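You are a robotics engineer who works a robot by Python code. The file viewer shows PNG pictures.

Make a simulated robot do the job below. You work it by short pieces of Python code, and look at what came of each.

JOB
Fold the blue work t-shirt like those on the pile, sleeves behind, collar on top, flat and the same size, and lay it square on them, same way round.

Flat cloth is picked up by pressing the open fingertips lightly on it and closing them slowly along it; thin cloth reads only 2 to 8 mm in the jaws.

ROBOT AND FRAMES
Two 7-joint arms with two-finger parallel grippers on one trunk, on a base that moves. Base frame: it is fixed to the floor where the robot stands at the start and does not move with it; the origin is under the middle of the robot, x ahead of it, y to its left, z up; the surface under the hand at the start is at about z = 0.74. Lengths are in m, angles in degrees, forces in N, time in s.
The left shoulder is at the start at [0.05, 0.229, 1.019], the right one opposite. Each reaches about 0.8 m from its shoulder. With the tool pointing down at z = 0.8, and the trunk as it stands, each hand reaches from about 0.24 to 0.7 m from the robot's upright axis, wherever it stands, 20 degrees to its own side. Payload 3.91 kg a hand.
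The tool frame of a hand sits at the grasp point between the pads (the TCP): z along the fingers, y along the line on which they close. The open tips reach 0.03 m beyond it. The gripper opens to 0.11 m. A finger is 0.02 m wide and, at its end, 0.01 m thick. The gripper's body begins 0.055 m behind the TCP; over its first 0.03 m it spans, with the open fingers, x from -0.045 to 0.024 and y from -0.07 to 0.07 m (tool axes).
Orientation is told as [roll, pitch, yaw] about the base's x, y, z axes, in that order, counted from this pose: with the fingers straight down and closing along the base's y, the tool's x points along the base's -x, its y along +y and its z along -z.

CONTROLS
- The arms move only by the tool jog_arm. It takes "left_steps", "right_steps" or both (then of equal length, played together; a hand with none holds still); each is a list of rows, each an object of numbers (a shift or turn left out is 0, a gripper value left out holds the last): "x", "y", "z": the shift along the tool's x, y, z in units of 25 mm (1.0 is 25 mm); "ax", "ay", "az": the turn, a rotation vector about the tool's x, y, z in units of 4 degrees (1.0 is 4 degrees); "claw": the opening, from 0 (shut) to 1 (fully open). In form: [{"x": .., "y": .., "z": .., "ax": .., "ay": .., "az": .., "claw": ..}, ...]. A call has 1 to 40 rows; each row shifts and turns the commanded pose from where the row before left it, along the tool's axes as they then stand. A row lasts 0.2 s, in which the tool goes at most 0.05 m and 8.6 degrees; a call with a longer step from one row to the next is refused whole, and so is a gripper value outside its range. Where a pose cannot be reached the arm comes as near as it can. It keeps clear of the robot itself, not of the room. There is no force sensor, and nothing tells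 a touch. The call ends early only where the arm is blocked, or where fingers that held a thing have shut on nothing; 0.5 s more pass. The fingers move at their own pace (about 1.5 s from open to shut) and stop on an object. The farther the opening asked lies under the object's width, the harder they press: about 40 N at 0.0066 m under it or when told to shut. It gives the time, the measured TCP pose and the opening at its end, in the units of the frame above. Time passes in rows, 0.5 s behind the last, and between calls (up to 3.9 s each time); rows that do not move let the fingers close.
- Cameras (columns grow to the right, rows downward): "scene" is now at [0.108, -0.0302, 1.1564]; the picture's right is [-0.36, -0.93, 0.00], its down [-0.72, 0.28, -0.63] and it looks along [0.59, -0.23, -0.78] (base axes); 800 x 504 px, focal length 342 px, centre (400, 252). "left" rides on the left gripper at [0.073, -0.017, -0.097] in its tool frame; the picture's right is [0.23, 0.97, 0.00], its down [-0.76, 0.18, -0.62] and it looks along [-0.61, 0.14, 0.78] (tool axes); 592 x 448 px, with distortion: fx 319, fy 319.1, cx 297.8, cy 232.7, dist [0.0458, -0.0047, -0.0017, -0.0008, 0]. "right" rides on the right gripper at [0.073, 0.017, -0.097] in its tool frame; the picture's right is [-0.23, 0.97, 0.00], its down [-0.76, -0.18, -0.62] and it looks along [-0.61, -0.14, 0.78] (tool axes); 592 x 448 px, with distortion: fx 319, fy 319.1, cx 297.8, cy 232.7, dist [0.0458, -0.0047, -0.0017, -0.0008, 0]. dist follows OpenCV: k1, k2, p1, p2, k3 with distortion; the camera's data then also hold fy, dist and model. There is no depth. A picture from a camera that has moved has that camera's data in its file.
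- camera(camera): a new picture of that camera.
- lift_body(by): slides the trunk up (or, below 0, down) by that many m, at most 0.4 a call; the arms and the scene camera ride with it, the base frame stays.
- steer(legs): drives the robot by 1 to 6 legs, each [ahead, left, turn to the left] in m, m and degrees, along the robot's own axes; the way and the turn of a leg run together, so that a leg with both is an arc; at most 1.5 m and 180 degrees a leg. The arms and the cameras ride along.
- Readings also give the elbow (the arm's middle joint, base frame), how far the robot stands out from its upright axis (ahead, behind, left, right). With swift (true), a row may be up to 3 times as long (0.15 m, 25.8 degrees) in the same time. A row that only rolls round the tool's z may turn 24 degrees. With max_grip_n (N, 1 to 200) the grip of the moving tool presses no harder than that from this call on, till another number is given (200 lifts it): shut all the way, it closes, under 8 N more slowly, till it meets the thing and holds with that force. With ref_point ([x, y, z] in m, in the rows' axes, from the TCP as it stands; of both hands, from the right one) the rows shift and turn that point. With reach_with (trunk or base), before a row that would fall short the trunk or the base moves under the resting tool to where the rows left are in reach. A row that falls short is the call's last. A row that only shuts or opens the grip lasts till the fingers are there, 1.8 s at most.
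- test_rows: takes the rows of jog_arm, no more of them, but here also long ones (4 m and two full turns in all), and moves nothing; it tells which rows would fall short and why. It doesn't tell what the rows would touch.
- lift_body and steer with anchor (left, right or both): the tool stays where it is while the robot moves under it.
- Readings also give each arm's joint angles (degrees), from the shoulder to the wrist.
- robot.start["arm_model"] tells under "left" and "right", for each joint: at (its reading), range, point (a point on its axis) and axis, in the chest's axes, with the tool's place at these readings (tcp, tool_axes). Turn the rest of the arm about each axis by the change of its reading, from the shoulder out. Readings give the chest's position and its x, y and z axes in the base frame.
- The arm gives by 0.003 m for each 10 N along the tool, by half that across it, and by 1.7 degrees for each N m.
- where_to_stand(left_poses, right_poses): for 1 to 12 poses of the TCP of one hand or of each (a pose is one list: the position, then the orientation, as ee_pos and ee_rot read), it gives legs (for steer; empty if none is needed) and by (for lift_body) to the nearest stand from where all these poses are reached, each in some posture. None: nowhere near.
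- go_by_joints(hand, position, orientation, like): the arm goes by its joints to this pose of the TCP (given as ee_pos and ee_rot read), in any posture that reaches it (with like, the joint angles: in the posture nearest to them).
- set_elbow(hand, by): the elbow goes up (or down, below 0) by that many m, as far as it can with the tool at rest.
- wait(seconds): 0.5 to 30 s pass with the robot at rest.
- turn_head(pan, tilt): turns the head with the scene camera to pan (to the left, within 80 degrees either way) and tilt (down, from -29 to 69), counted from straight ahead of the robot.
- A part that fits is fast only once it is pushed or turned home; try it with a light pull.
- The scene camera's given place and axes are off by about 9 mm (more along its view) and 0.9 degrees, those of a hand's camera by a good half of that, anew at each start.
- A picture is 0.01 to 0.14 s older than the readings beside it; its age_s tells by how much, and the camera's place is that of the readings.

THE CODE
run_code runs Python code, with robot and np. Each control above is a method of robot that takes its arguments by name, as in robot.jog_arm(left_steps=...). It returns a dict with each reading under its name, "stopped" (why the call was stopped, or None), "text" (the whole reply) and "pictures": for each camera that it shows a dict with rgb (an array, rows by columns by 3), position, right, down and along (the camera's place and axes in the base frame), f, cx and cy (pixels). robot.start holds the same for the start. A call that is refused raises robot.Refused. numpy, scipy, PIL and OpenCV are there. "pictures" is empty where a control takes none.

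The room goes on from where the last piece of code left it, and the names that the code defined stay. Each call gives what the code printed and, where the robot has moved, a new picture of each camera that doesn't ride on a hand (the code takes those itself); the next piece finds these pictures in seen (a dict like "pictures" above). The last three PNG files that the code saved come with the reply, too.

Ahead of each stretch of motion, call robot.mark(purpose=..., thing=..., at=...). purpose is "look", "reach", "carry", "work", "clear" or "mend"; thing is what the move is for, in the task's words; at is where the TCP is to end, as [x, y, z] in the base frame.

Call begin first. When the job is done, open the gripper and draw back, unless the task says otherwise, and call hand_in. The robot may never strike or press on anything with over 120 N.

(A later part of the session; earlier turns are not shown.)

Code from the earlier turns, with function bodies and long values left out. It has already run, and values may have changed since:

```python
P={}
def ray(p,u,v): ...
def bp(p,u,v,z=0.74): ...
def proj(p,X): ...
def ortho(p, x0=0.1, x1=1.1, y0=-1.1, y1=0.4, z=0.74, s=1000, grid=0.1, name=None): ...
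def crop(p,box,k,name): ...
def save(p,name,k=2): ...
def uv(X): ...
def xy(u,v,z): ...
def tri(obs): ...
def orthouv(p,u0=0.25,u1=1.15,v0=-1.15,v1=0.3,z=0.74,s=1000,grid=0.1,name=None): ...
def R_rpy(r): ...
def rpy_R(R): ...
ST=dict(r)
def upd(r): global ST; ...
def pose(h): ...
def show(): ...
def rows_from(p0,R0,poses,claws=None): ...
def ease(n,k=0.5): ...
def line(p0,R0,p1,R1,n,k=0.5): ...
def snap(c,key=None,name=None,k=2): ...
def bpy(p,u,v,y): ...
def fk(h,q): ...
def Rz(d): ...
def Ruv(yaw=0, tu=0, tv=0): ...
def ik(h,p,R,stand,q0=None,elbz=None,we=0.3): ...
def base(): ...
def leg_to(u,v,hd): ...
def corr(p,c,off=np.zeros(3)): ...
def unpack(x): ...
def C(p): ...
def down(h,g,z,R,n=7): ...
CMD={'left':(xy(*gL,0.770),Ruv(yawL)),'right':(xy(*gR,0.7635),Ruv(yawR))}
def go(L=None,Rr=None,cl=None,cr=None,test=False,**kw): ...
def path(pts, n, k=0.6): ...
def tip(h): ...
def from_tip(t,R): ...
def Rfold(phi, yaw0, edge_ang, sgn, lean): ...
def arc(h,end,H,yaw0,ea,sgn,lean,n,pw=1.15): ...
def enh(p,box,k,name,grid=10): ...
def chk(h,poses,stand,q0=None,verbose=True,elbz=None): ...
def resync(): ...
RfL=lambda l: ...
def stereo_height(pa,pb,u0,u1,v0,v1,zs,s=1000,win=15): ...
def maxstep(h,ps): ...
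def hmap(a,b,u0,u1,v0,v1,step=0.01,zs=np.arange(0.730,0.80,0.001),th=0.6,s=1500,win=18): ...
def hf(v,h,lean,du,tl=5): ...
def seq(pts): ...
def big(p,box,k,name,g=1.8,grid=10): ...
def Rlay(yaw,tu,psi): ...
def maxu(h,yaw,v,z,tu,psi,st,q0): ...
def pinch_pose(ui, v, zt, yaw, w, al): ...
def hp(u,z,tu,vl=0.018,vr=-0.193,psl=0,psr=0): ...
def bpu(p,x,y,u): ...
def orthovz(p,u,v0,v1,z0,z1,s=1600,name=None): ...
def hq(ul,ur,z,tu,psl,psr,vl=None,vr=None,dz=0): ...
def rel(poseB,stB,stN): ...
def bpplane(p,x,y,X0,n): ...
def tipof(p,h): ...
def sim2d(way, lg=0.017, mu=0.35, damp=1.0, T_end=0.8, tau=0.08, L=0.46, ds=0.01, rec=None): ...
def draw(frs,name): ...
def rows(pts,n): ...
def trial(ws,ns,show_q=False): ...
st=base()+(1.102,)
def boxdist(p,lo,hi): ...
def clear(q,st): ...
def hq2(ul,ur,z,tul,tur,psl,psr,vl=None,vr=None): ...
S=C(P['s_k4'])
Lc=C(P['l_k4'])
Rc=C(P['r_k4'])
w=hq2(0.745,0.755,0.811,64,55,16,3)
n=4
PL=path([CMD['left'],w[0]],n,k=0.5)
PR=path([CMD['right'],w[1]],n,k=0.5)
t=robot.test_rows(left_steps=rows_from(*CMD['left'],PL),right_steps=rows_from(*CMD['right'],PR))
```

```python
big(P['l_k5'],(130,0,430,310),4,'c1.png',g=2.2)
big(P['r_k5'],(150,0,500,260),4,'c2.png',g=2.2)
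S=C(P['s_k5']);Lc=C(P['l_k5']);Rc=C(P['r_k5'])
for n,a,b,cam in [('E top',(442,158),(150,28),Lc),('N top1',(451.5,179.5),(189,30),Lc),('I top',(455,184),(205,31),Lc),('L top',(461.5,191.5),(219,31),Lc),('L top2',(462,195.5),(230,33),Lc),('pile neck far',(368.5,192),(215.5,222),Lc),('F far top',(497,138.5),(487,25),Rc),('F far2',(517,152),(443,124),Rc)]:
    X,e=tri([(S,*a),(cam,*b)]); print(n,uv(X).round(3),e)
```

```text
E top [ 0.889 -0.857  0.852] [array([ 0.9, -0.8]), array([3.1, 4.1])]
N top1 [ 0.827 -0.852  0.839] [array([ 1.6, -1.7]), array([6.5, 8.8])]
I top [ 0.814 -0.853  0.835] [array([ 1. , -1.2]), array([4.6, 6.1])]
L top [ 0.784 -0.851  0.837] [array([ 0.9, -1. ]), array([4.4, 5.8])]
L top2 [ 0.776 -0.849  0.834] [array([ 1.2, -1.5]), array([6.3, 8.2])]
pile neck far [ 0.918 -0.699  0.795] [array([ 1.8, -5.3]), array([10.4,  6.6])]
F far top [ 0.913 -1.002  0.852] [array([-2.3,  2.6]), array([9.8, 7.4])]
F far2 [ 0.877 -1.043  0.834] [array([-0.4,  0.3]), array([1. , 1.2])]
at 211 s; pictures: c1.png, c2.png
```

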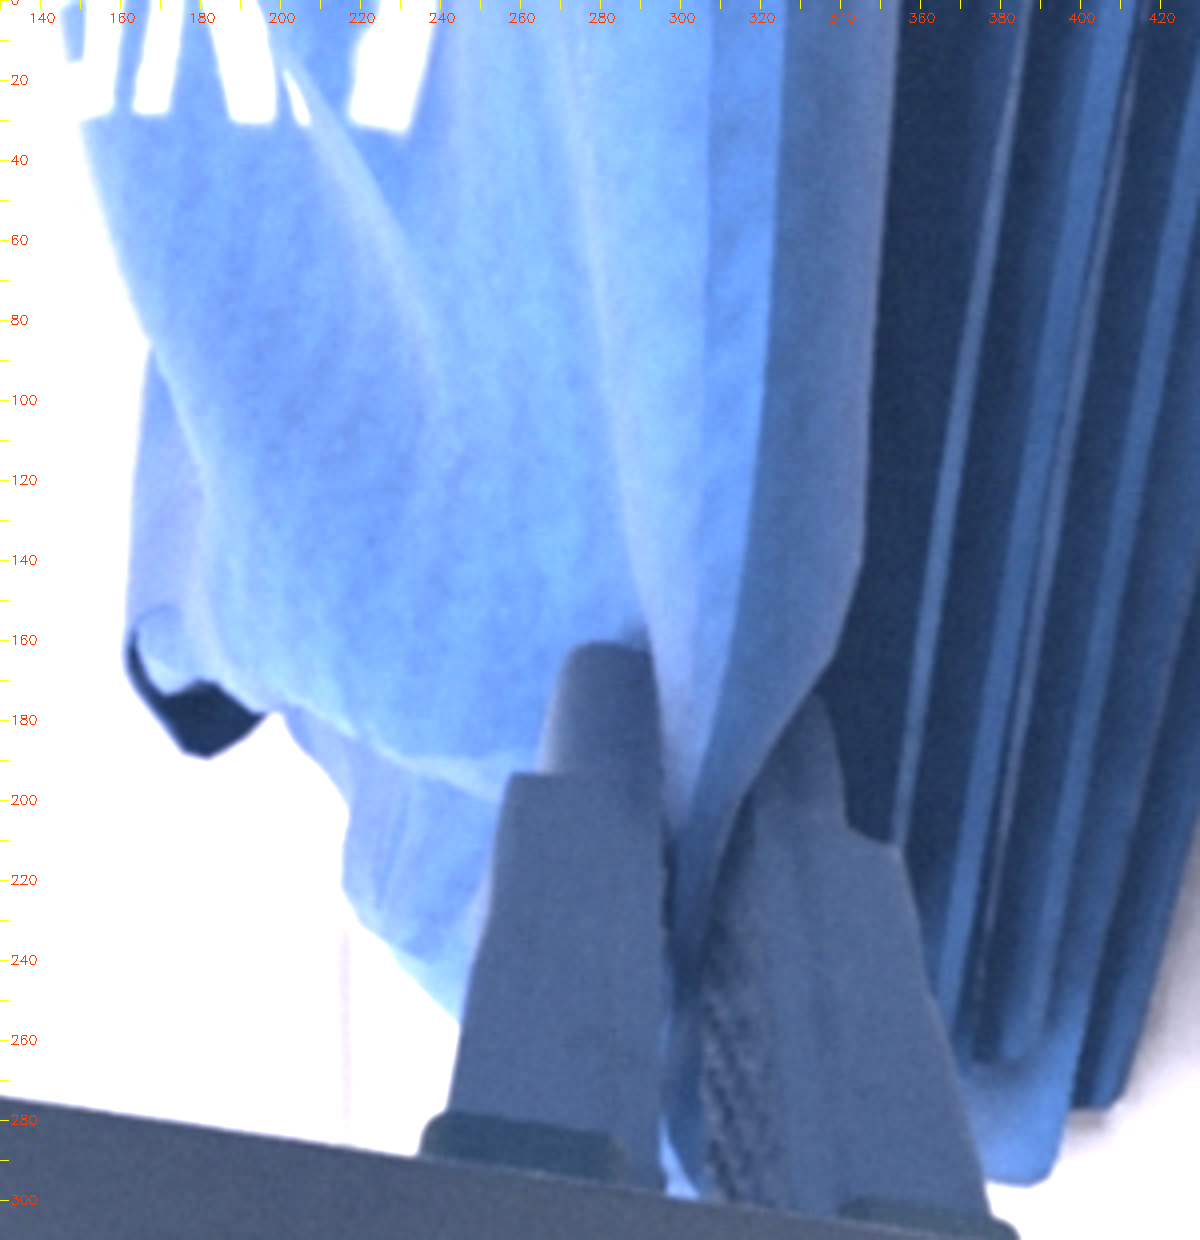

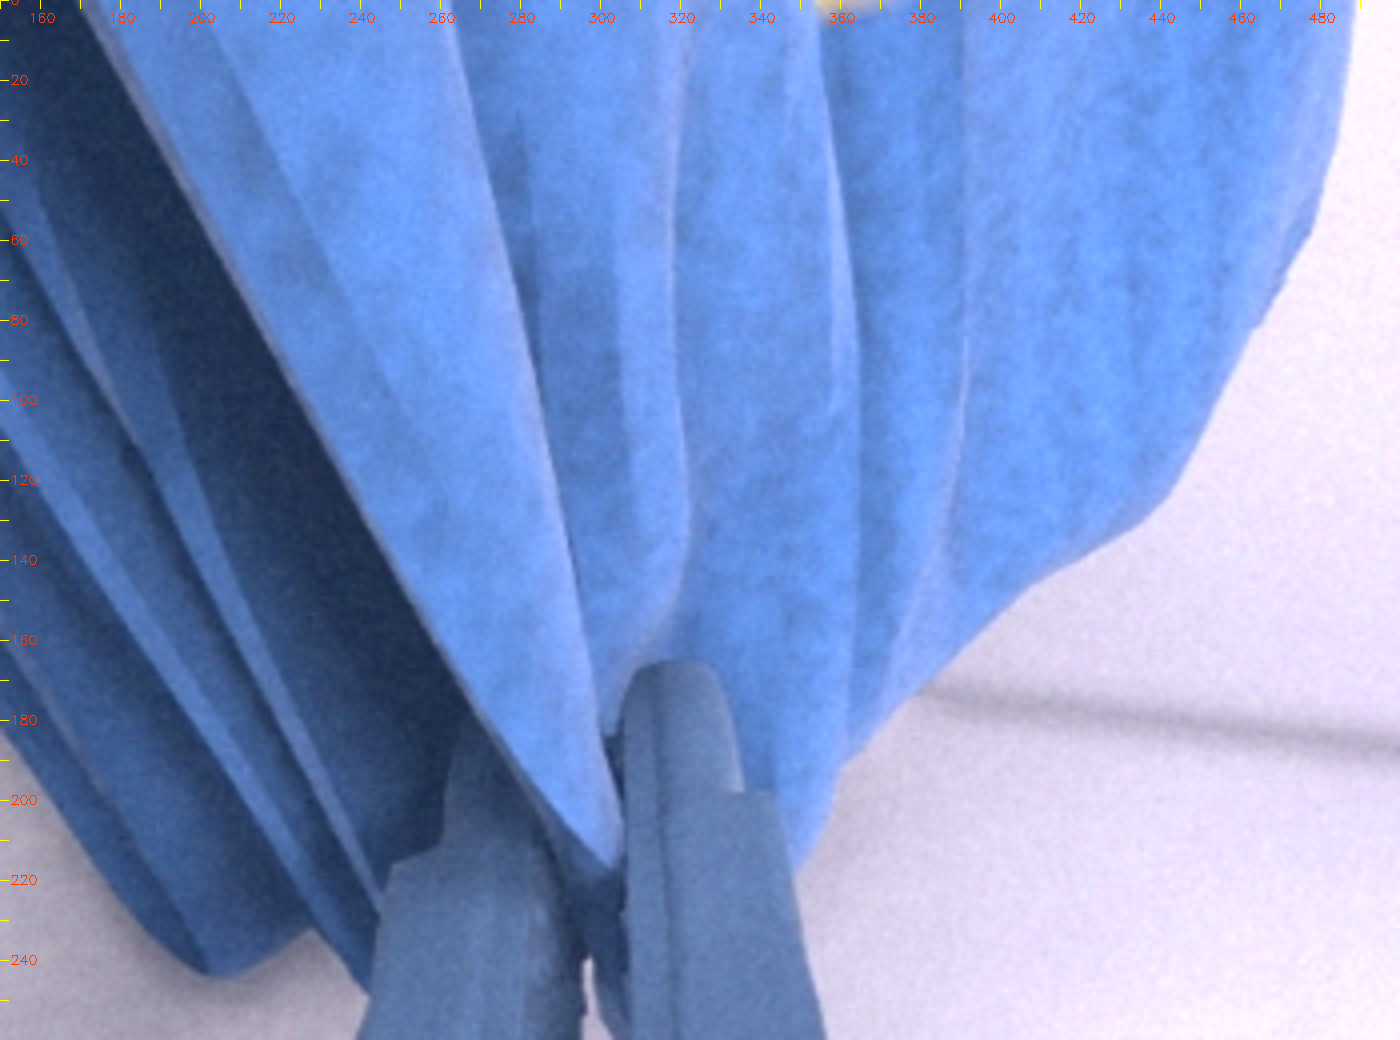

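```python
stN=base(); stA=(0.17,-0.15,0.0)
VF=-0.30; VLa,VRa=VF+0.256,VF+0.044
e=hq(0.925,0.925,1.265,75,0,0,VLa,VRa); e=(rel(e[0],stA,stN),rel(e[1],stA,stN))
ws=[hq2(0.785,0.79,0.90,66,57,19,4),hq2(0.80,0.80,1.06,72,66,19,6),hq2(0.82,0.81,1.22,75,73,17,8,-0.765,-0.977),e]
n=22
PL=path([CMD['left']]+[w[0] for w in ws],n,k=0.7); PR=path([CMD['right']]+[w[1] for w in ws],n,k=0.7)
print(maxstep('left',PL),maxstep('right',PR),[round(float(np.linalg.norm((a[0]+a[1][:,2]*0.03)-(b[0]+b[1][:,2]*0.03))),3) for a,b in zip(PL,PR)])
t=robot.test_rows(left_steps=rows_from(*CMD['left'],PL),right_steps=rows_from(*CMD['right'],PR)); print(t['text'])
```

```text
(np.float64(0.0491), np.float64(1.5)) (np.float64(0.0473), np.float64(2.2)) [0.212, 0.212, 0.212, 0.212, 0.212, 0.212, 0.212, 0.212, 0.212, 0.212, 0.213, 0.213, 0.214, 0.214, 0.215, 0.214, 0.214, 0.213, 0.213, 0.212, 0.212, 0.212]
every row is in reach
at 211 s; pictures: scene
```

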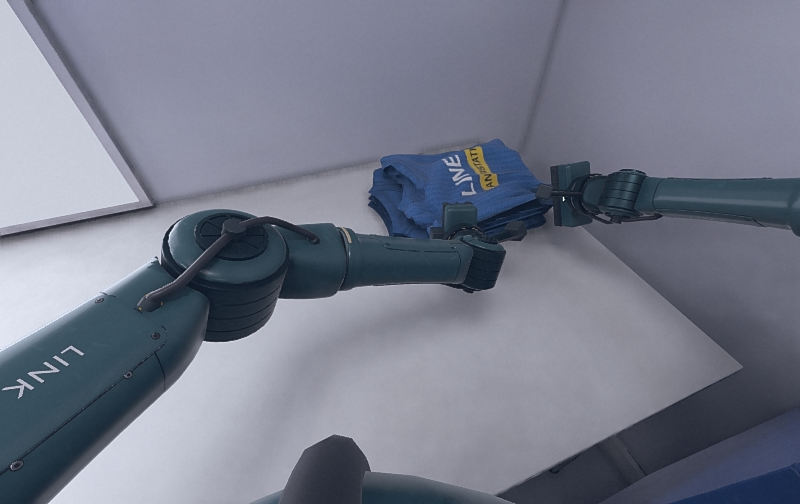

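```python
n=24
PL=path([CMD['left']]+[w[0] for w in ws],n,k=0.7); PR=path([CMD['right']]+[w[1] for w in ws],n,k=0.7)
robot.mark(purpose='mend',thing='t-shirt, back to the table to refold its open side',at=[float(x) for x in xy(0.895,VLa,1.275)])
r=go(PL,PR)
snap('scene','s_m0','s_m0.png')
if r['stopped'] is None:
    r=upd(robot.steer(legs=[leg_to(*stA)])); resync(); show(); print(tip('left').round(3),tip('right').round(3))
    snap('scene','s_m1')
```

```text
left uv [ 0.915  -0.5635  1.2759] rot [-75.0, -0.4, 83.2] w 0.007 q [115.0, 13.6, -91.7, 54.7, -127.3, 53.2, -36.0] elb [ 0.565 -0.292  1.23 ]
right uv [ 0.8655 -0.7678  1.2694] rot [75.1, 0.0, -96.4] w 0.007 q [123.5, 14.5, -110.4, 58.0, -117.0, 46.3, -27.6] elb [ 0.416 -0.844  1.264]
t 216.0 base uv [ 0.1832 -0.4952] head -6.5 chest [ 0.1814 -0.4932  1.1016] out [0.76, 0.3, 0.34, 0.36] stopped None
left meas-cmd [ 0.0011 -0.0019  0.0001] 0.5
right meas-cmd [ 0.001  -0.     -0.0004] 0.1
left uv [ 0.8933 -0.0404  1.2762] rot [-75.1, -0.4, 96.9] w 0.007 q [115.0, 13.6, -91.7, 54.8, -127.3, 53.2, -36.0] elb [0.489 0.139 1.23 ]
right uv [ 0.8938 -0.2511  1.2698] rot [75.1, 0.0, -82.7] w 0.007 q [123.5, 14.6, -110.5, 58.1, -117.0, 46.3, -27.6] elb [ 0.475 -0.432  1.264]
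t 220.8 base uv [ 0.1669 -0.1467] head 7.7 chest [ 0.1638 -0.1465  1.1014] out [0.76, 0.3, 0.34, 0.36] stopped None
[ 0.922 -0.04   1.268] [ 0.923 -0.251  1.262]
at 221 s; pictures: scene, s_m0.png
```

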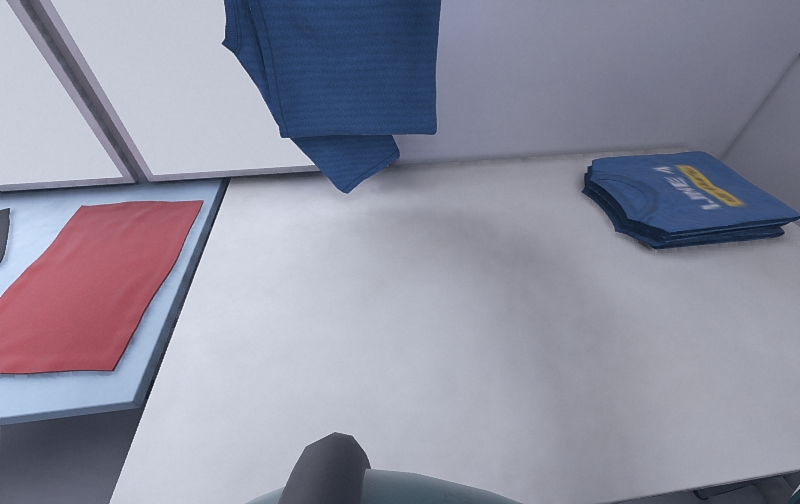

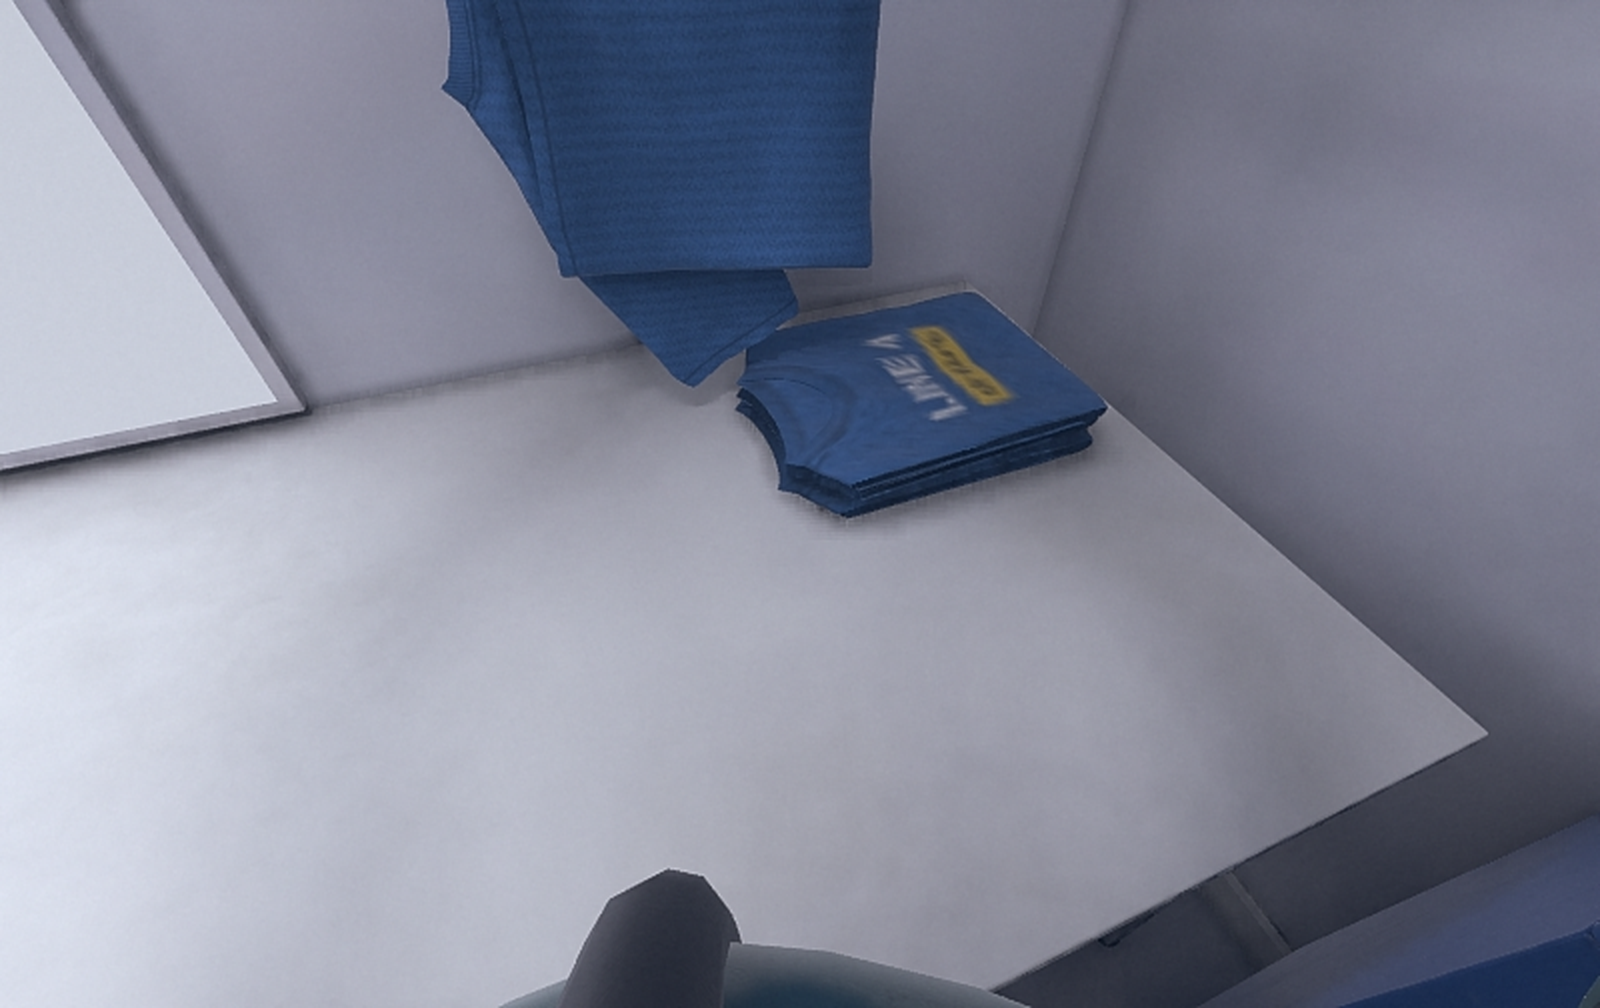

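```python
VLa,VRa=-0.042,-0.254
def ha(u,z,tu): return hq(u,u,z,tu,0,0,VLa,VRa)
ws=[ha(0.915,1.205,75),ha(0.85,1.172,72),ha(0.735,1.06,62),ha(0.635,0.96,50)]
n=17
PL=path([CMD['left']]+[w[0] for w in ws],n,k=0.6); PR=path([CMD['right']]+[w[1] for w in ws],n,k=0.6)
print(maxstep('left',PL),maxstep('right',PR))
t=robot.test_rows(left_steps=rows_from(*CMD['left'],PL),right_steps=rows_from(*CMD['right'],PR)); print(t['text'])
if 'every row is in reach' in t['text']:
    robot.mark(purpose='mend',thing='t-shirt, laid out on the table',at=[float(x) for x in ha(0.43,0.765,45)[0][0]])
    r=go(PL,PR)
    snap('scene','s_m2','s_m2.png')
    r=upd(robot.steer(legs=[leg_to(0.0,-0.13,0)],anchor='both')); resync(); show(); print(tip('left').round(3),tip('right').round(3))
    snap('scene','s_m3','s_m3.png')
```

```text
(np.float64(0.0337), np.float64(2.6)) (np.float64(0.0337), np.float64(2.6))
every row is in reach
left uv [ 0.6111 -0.042   0.9824] rot [-49.9, -0.1, 96.8] w 0.007 q [101.9, 36.6, -101.0, 132.3, -135.4, 86.9, 9.2] elb [0.465 0.255 1.151]
right uv [ 0.6121 -0.254   0.9762] rot [49.9, -0.1, -82.8] w 0.007 q [118.5, 33.6, -119.1, 133.5, -132.3, 76.1, 20.5] elb [ 0.458 -0.528  1.22 ]
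t 225.5 base uv [ 0.1668 -0.1465] head 7.7 chest [ 0.1638 -0.1465  1.101 ] out [0.48, 0.3, 0.46, 0.46] stopped None
left meas-cmd [-0.0009  0.      0.0001] 0.2
right meas-cmd [ 0.0001  0.     -0.0001] 0.2
left uv [ 0.6127 -0.0432  0.9822] rot [-49.9, -0.2, 97.2] w 0.007 q [98.7, 27.0, -101.0, 94.7, -132.3, 67.6, -9.6] elb [0.331 0.221 1.142]
right uv [ 0.6127 -0.2549  0.9761] rot [50.0, 0.0, -83.0] w 0.007 q [111.8, 28.6, -119.8, 97.5, -127.2, 54.9, -2.0] elb [ 0.311 -0.493  1.197]
t 230.2 base uv [-0.0051 -0.1278] head 6.7 chest [-0.0021 -0.13    1.1018] out [0.65, 0.3, 0.42, 0.44] stopped None
[ 0.636 -0.043  0.963] [ 0.636 -0.255  0.957]
at 230 s; pictures: scene, s_m2.png, s_m3.png
```

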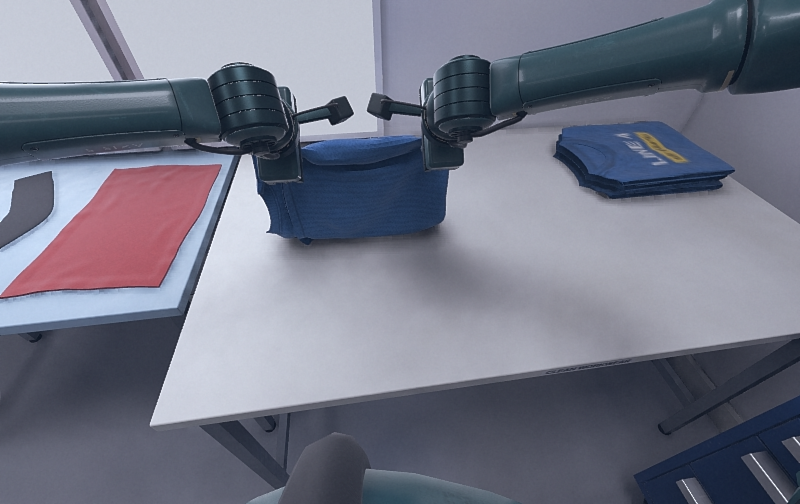

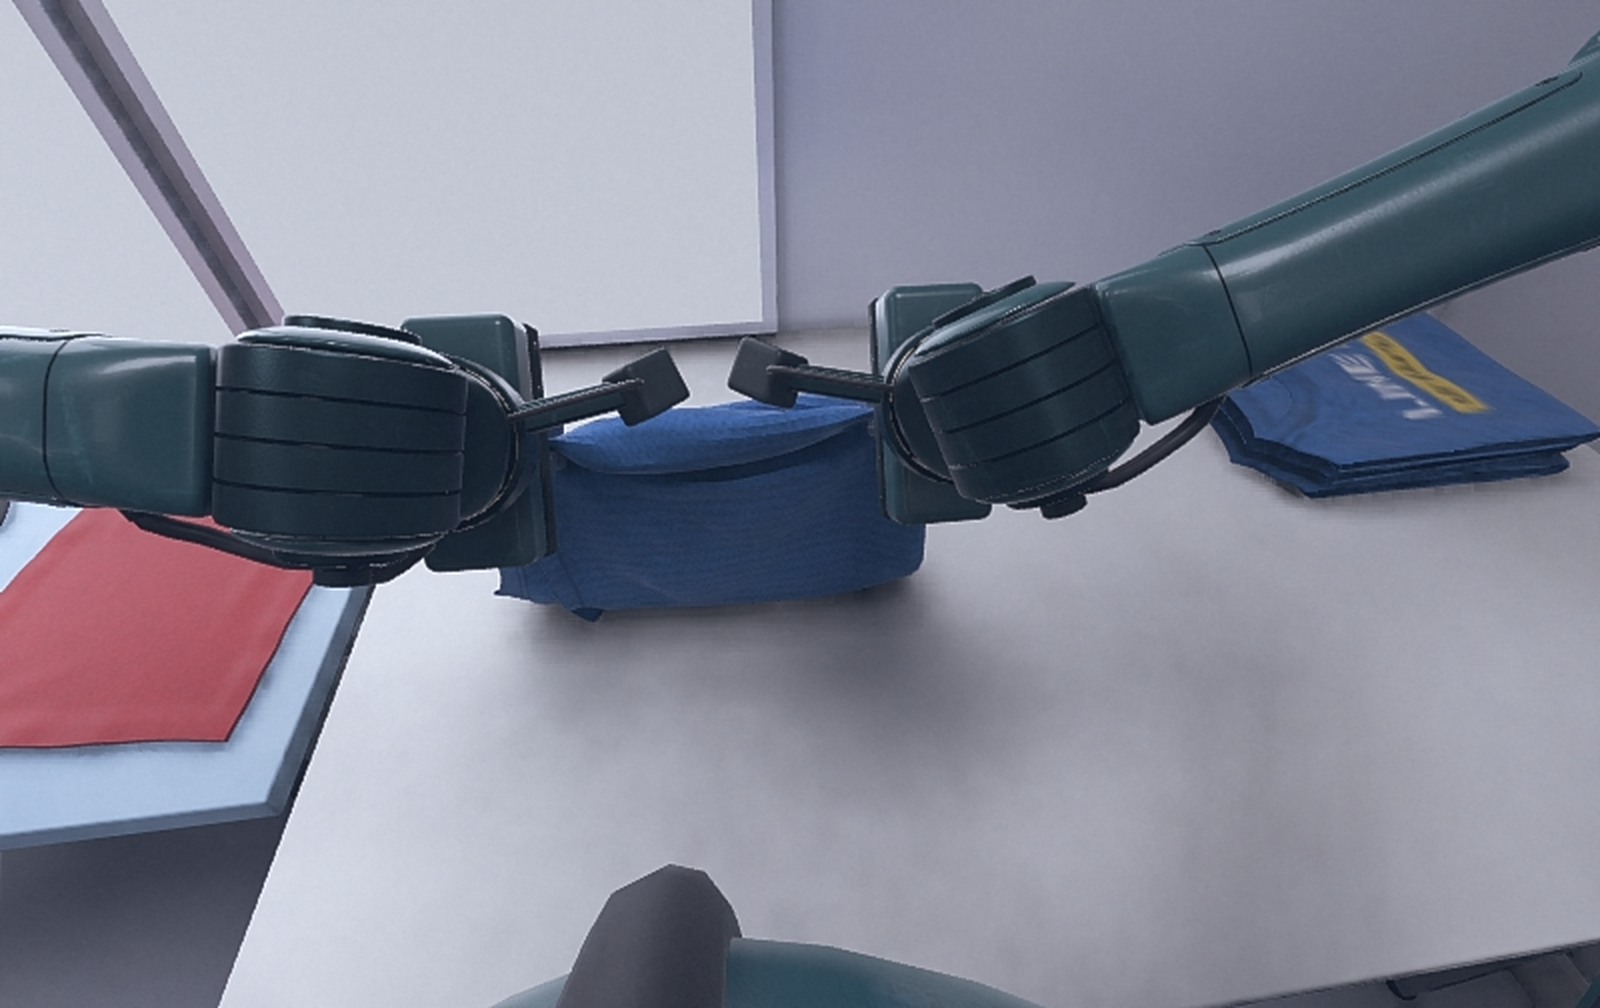

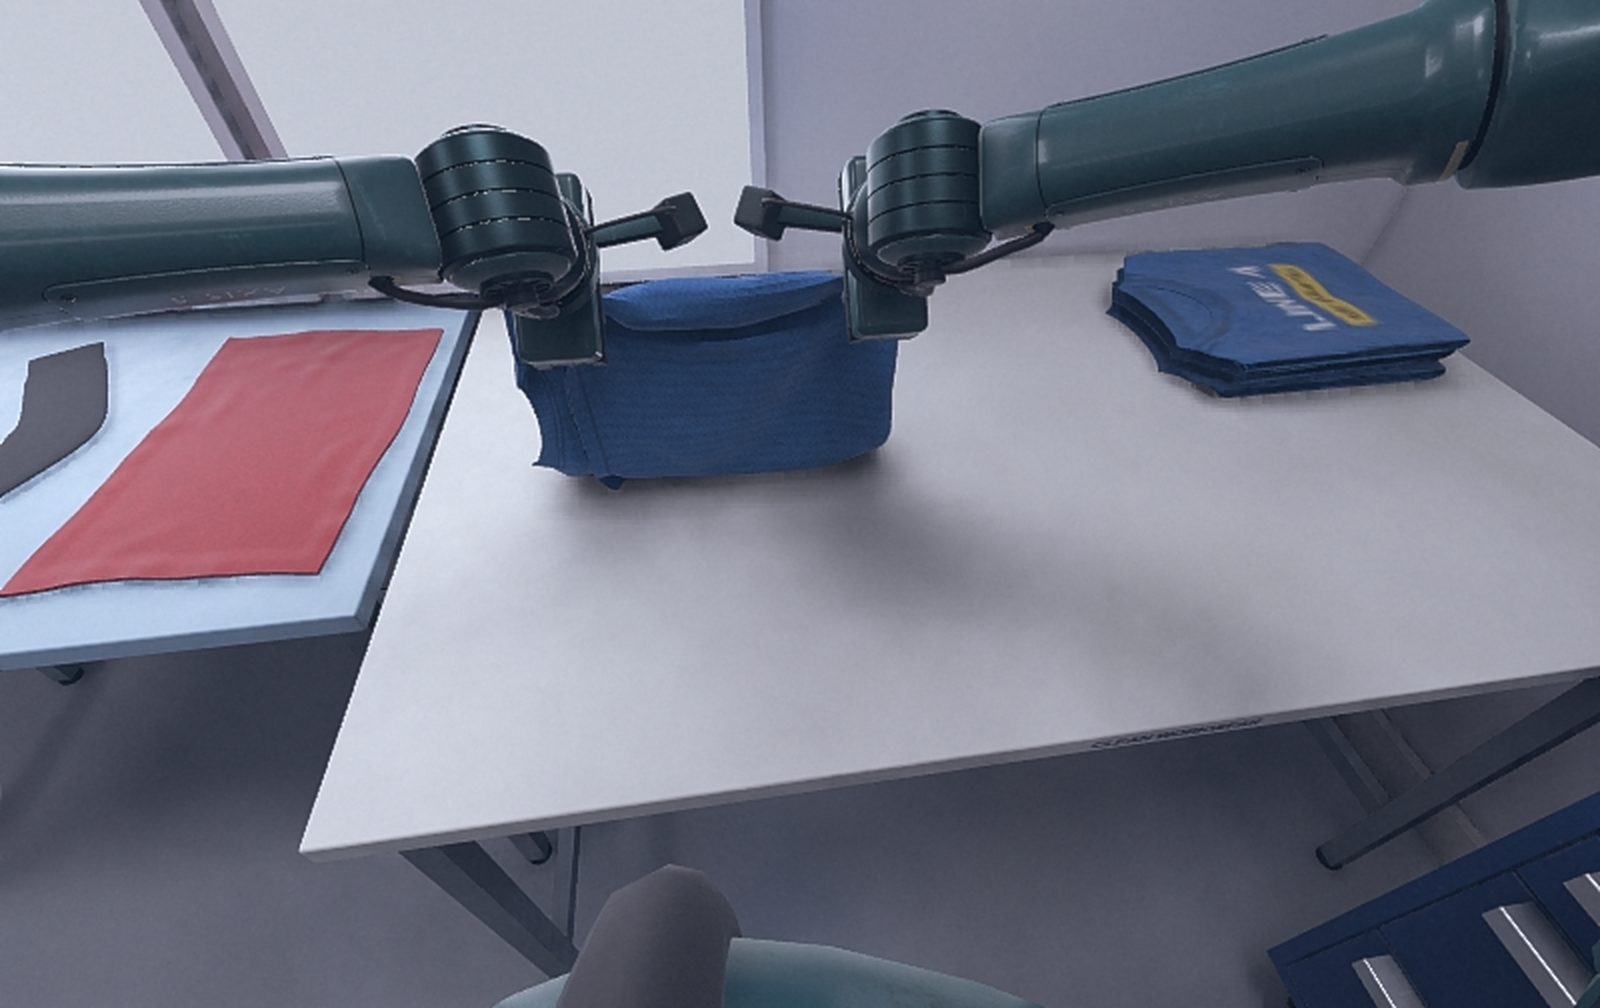

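```python
ws=[ha(0.53,0.865,48),ha(0.455,0.79,48),ha(0.425,0.762,48)]
n=12
PL=path([CMD['left']]+[w[0] for w in ws],n,k=0.6); PR=path([CMD['right']]+[w[1] for w in ws],n,k=0.6)
print(maxstep('left',PL),maxstep('right',PR))
t=robot.test_rows(left_steps=rows_from(*CMD['left'],PL),right_steps=rows_from(*CMD['right'],PR)); print(t['text'])
if 'every row is in reach' in t['text']:
    r=go(PL,PR)
    snap('scene','s_m4','s_m4.png'); snap('left','l_m4','l_m4.png'); snap('right','r_m4')
    orthouv(C(P['s_m4']),0.3,1.0,-0.45,0.2,z=0.75,s=1400,grid=0.05,name='o1.png')
```

```text
(np.float64(0.0321), np.float64(0.4)) (np.float64(0.0321), np.float64(0.4))
every row is in reach
left uv [ 0.4027 -0.0412  0.7853] rot [-48.0, 0.1, 96.8] w 0.007 q [84.4, 24.0, -127.2, 124.9, -164.1, 84.9, 33.7] elb [0.335 0.21  1.062]
right uv [ 0.4025 -0.2533  0.7788] rot [47.9, -0.1, -83.1] w 0.007 q [96.6, 18.6, -143.6, 126.8, -163.5, 78.0, 48.9] elb [ 0.345 -0.447  1.12 ]
t 234.0 base uv [-0.0052 -0.1278] head 6.7 chest [-0.0024 -0.13    1.1019] out [0.44, 0.3, 0.41, 0.38] stopped None
left meas-cmd [-0.      0.0008  0.0002] 0.2
right meas-cmd [-0.0002  0.0007 -0.0003] 0.2
at 234 s; pictures: scene, s_m4.png, l_m4.png, o1.png
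```

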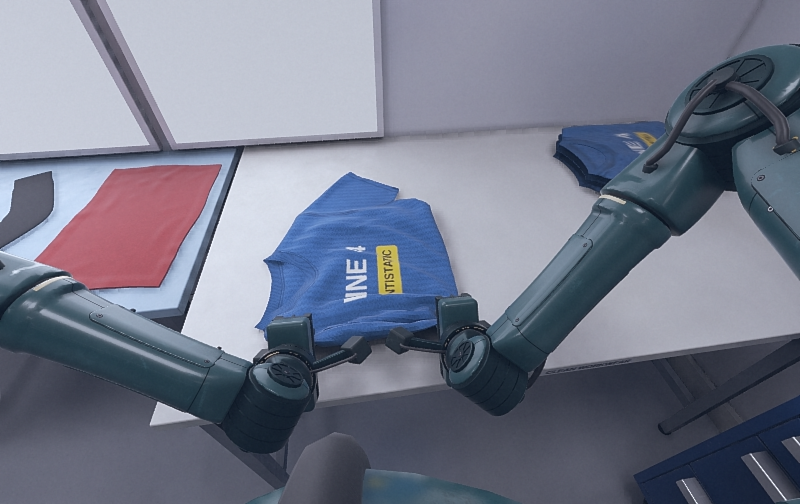

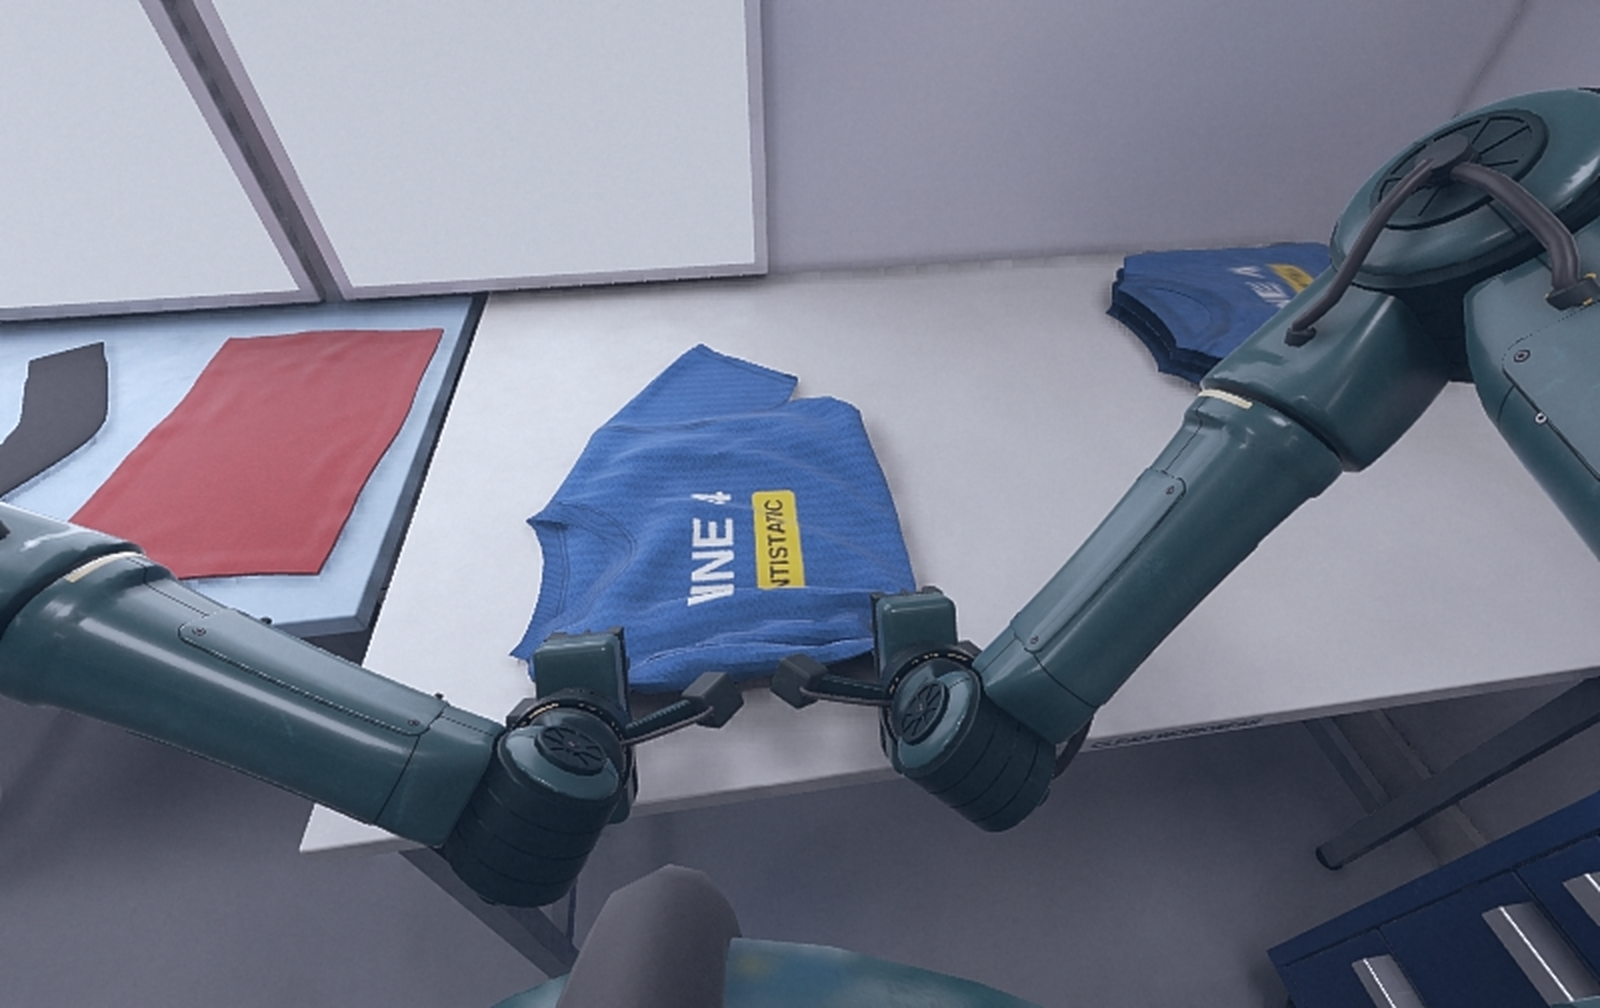

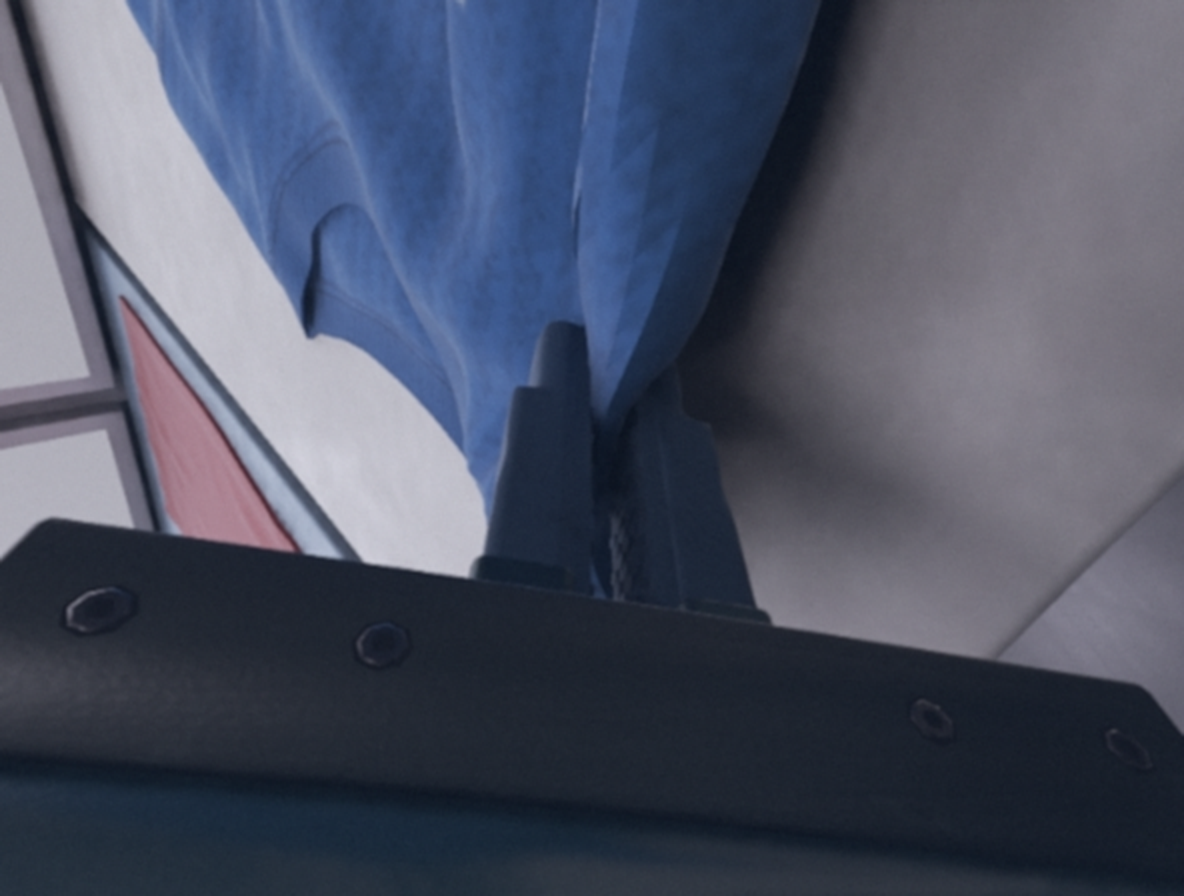

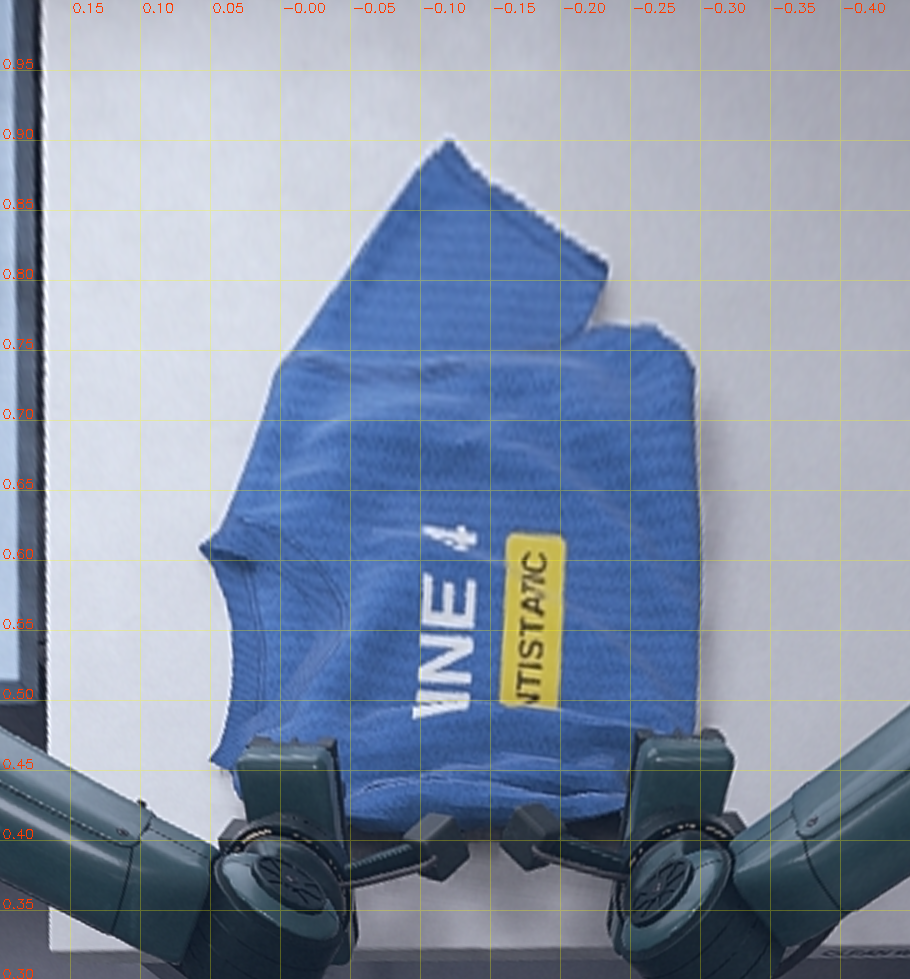

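```python
pl,Rl=CMD['left']; pr,Rr_=CMD['right']
L1=(pl-Rl[:,2]*0.04,Rl); R1=(pr-Rr_[:,2]*0.04,Rr_)
L2=from_tip((0.41,-0.01,0.85),Ruv(100,25,0)); R2=from_tip((0.39,-0.27,0.845),Ruv(260,25,0))
Lh=from_tip((0.52,0.08,0.90),Ruv(150,5,0)); Rh=from_tip((0.36,-0.33,0.89),Ruv(215,0,0))
PL=[CMD['left']]*2+path([CMD['left'],L1,L2,Lh],17); PR=[CMD['right']]*2+path([CMD['right'],R1,R2,Rh],17)
print(maxstep('left',PL),maxstep('right',PR))
t=robot.test_rows(left_steps=rows_from(*CMD['left'],PL),right_steps=rows_from(*CMD['right'],PR)); print(t['text'])
if 'every row is in reach' in t['text'] and max(maxstep('left',PL)[1],maxstep('right',PR)[1])<8.6:
    robot.mark(purpose='clear',thing='t-shirt edge',at=[float(x) for x in Lh[0]])
    cl=[0.25]*9+[0.4]*10
    r=go(PL,PR,cl,cl)
    snap('scene','s_m5'); snap('left','l_m5','l_m5.png'); snap('right','r_m5')
    enh(P['s_m5'],(230,160,490,380),5,'e1.png')
    orthouv(C(P['s_m5']),0.3,1.0,-0.45,0.2,z=0.75,s=1400,grid=0.05,name='o1.png')
```

```text
(np.float64(0.0206), np.float64(7.0)) (np.float64(0.0151), np.float64(7.8))
every row is in reach
left uv [0.5174 0.0804 0.9296] rot [-2.4, 4.1, 157.0] w 0.044 q [99.4, 42.1, -100.3, 91.5, -86.8, 82.7, 19.1] elb [0.289 0.292 1.138]
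right uv [ 0.3595 -0.3298  0.9199] rot [0.0, -0.1, -138.0] w 0.044 q [117.6, 51.5, -120.1, 125.7, -80.5, 74.1, 33.3] elb [ 0.235 -0.591  1.189]
t 238.5 base uv [-0.0052 -0.1278] head 6.7 chest [-0.0024 -0.13    1.1022] out [0.6, 0.3, 0.49, 0.53] stopped None
left meas-cmd [-0.      0.0004 -0.0003] 0.3
right meas-cmd [-0.0005  0.0002 -0.0001] 0.1
at 239 s; pictures: scene, l_m5.png, e1.png, o1.png
```

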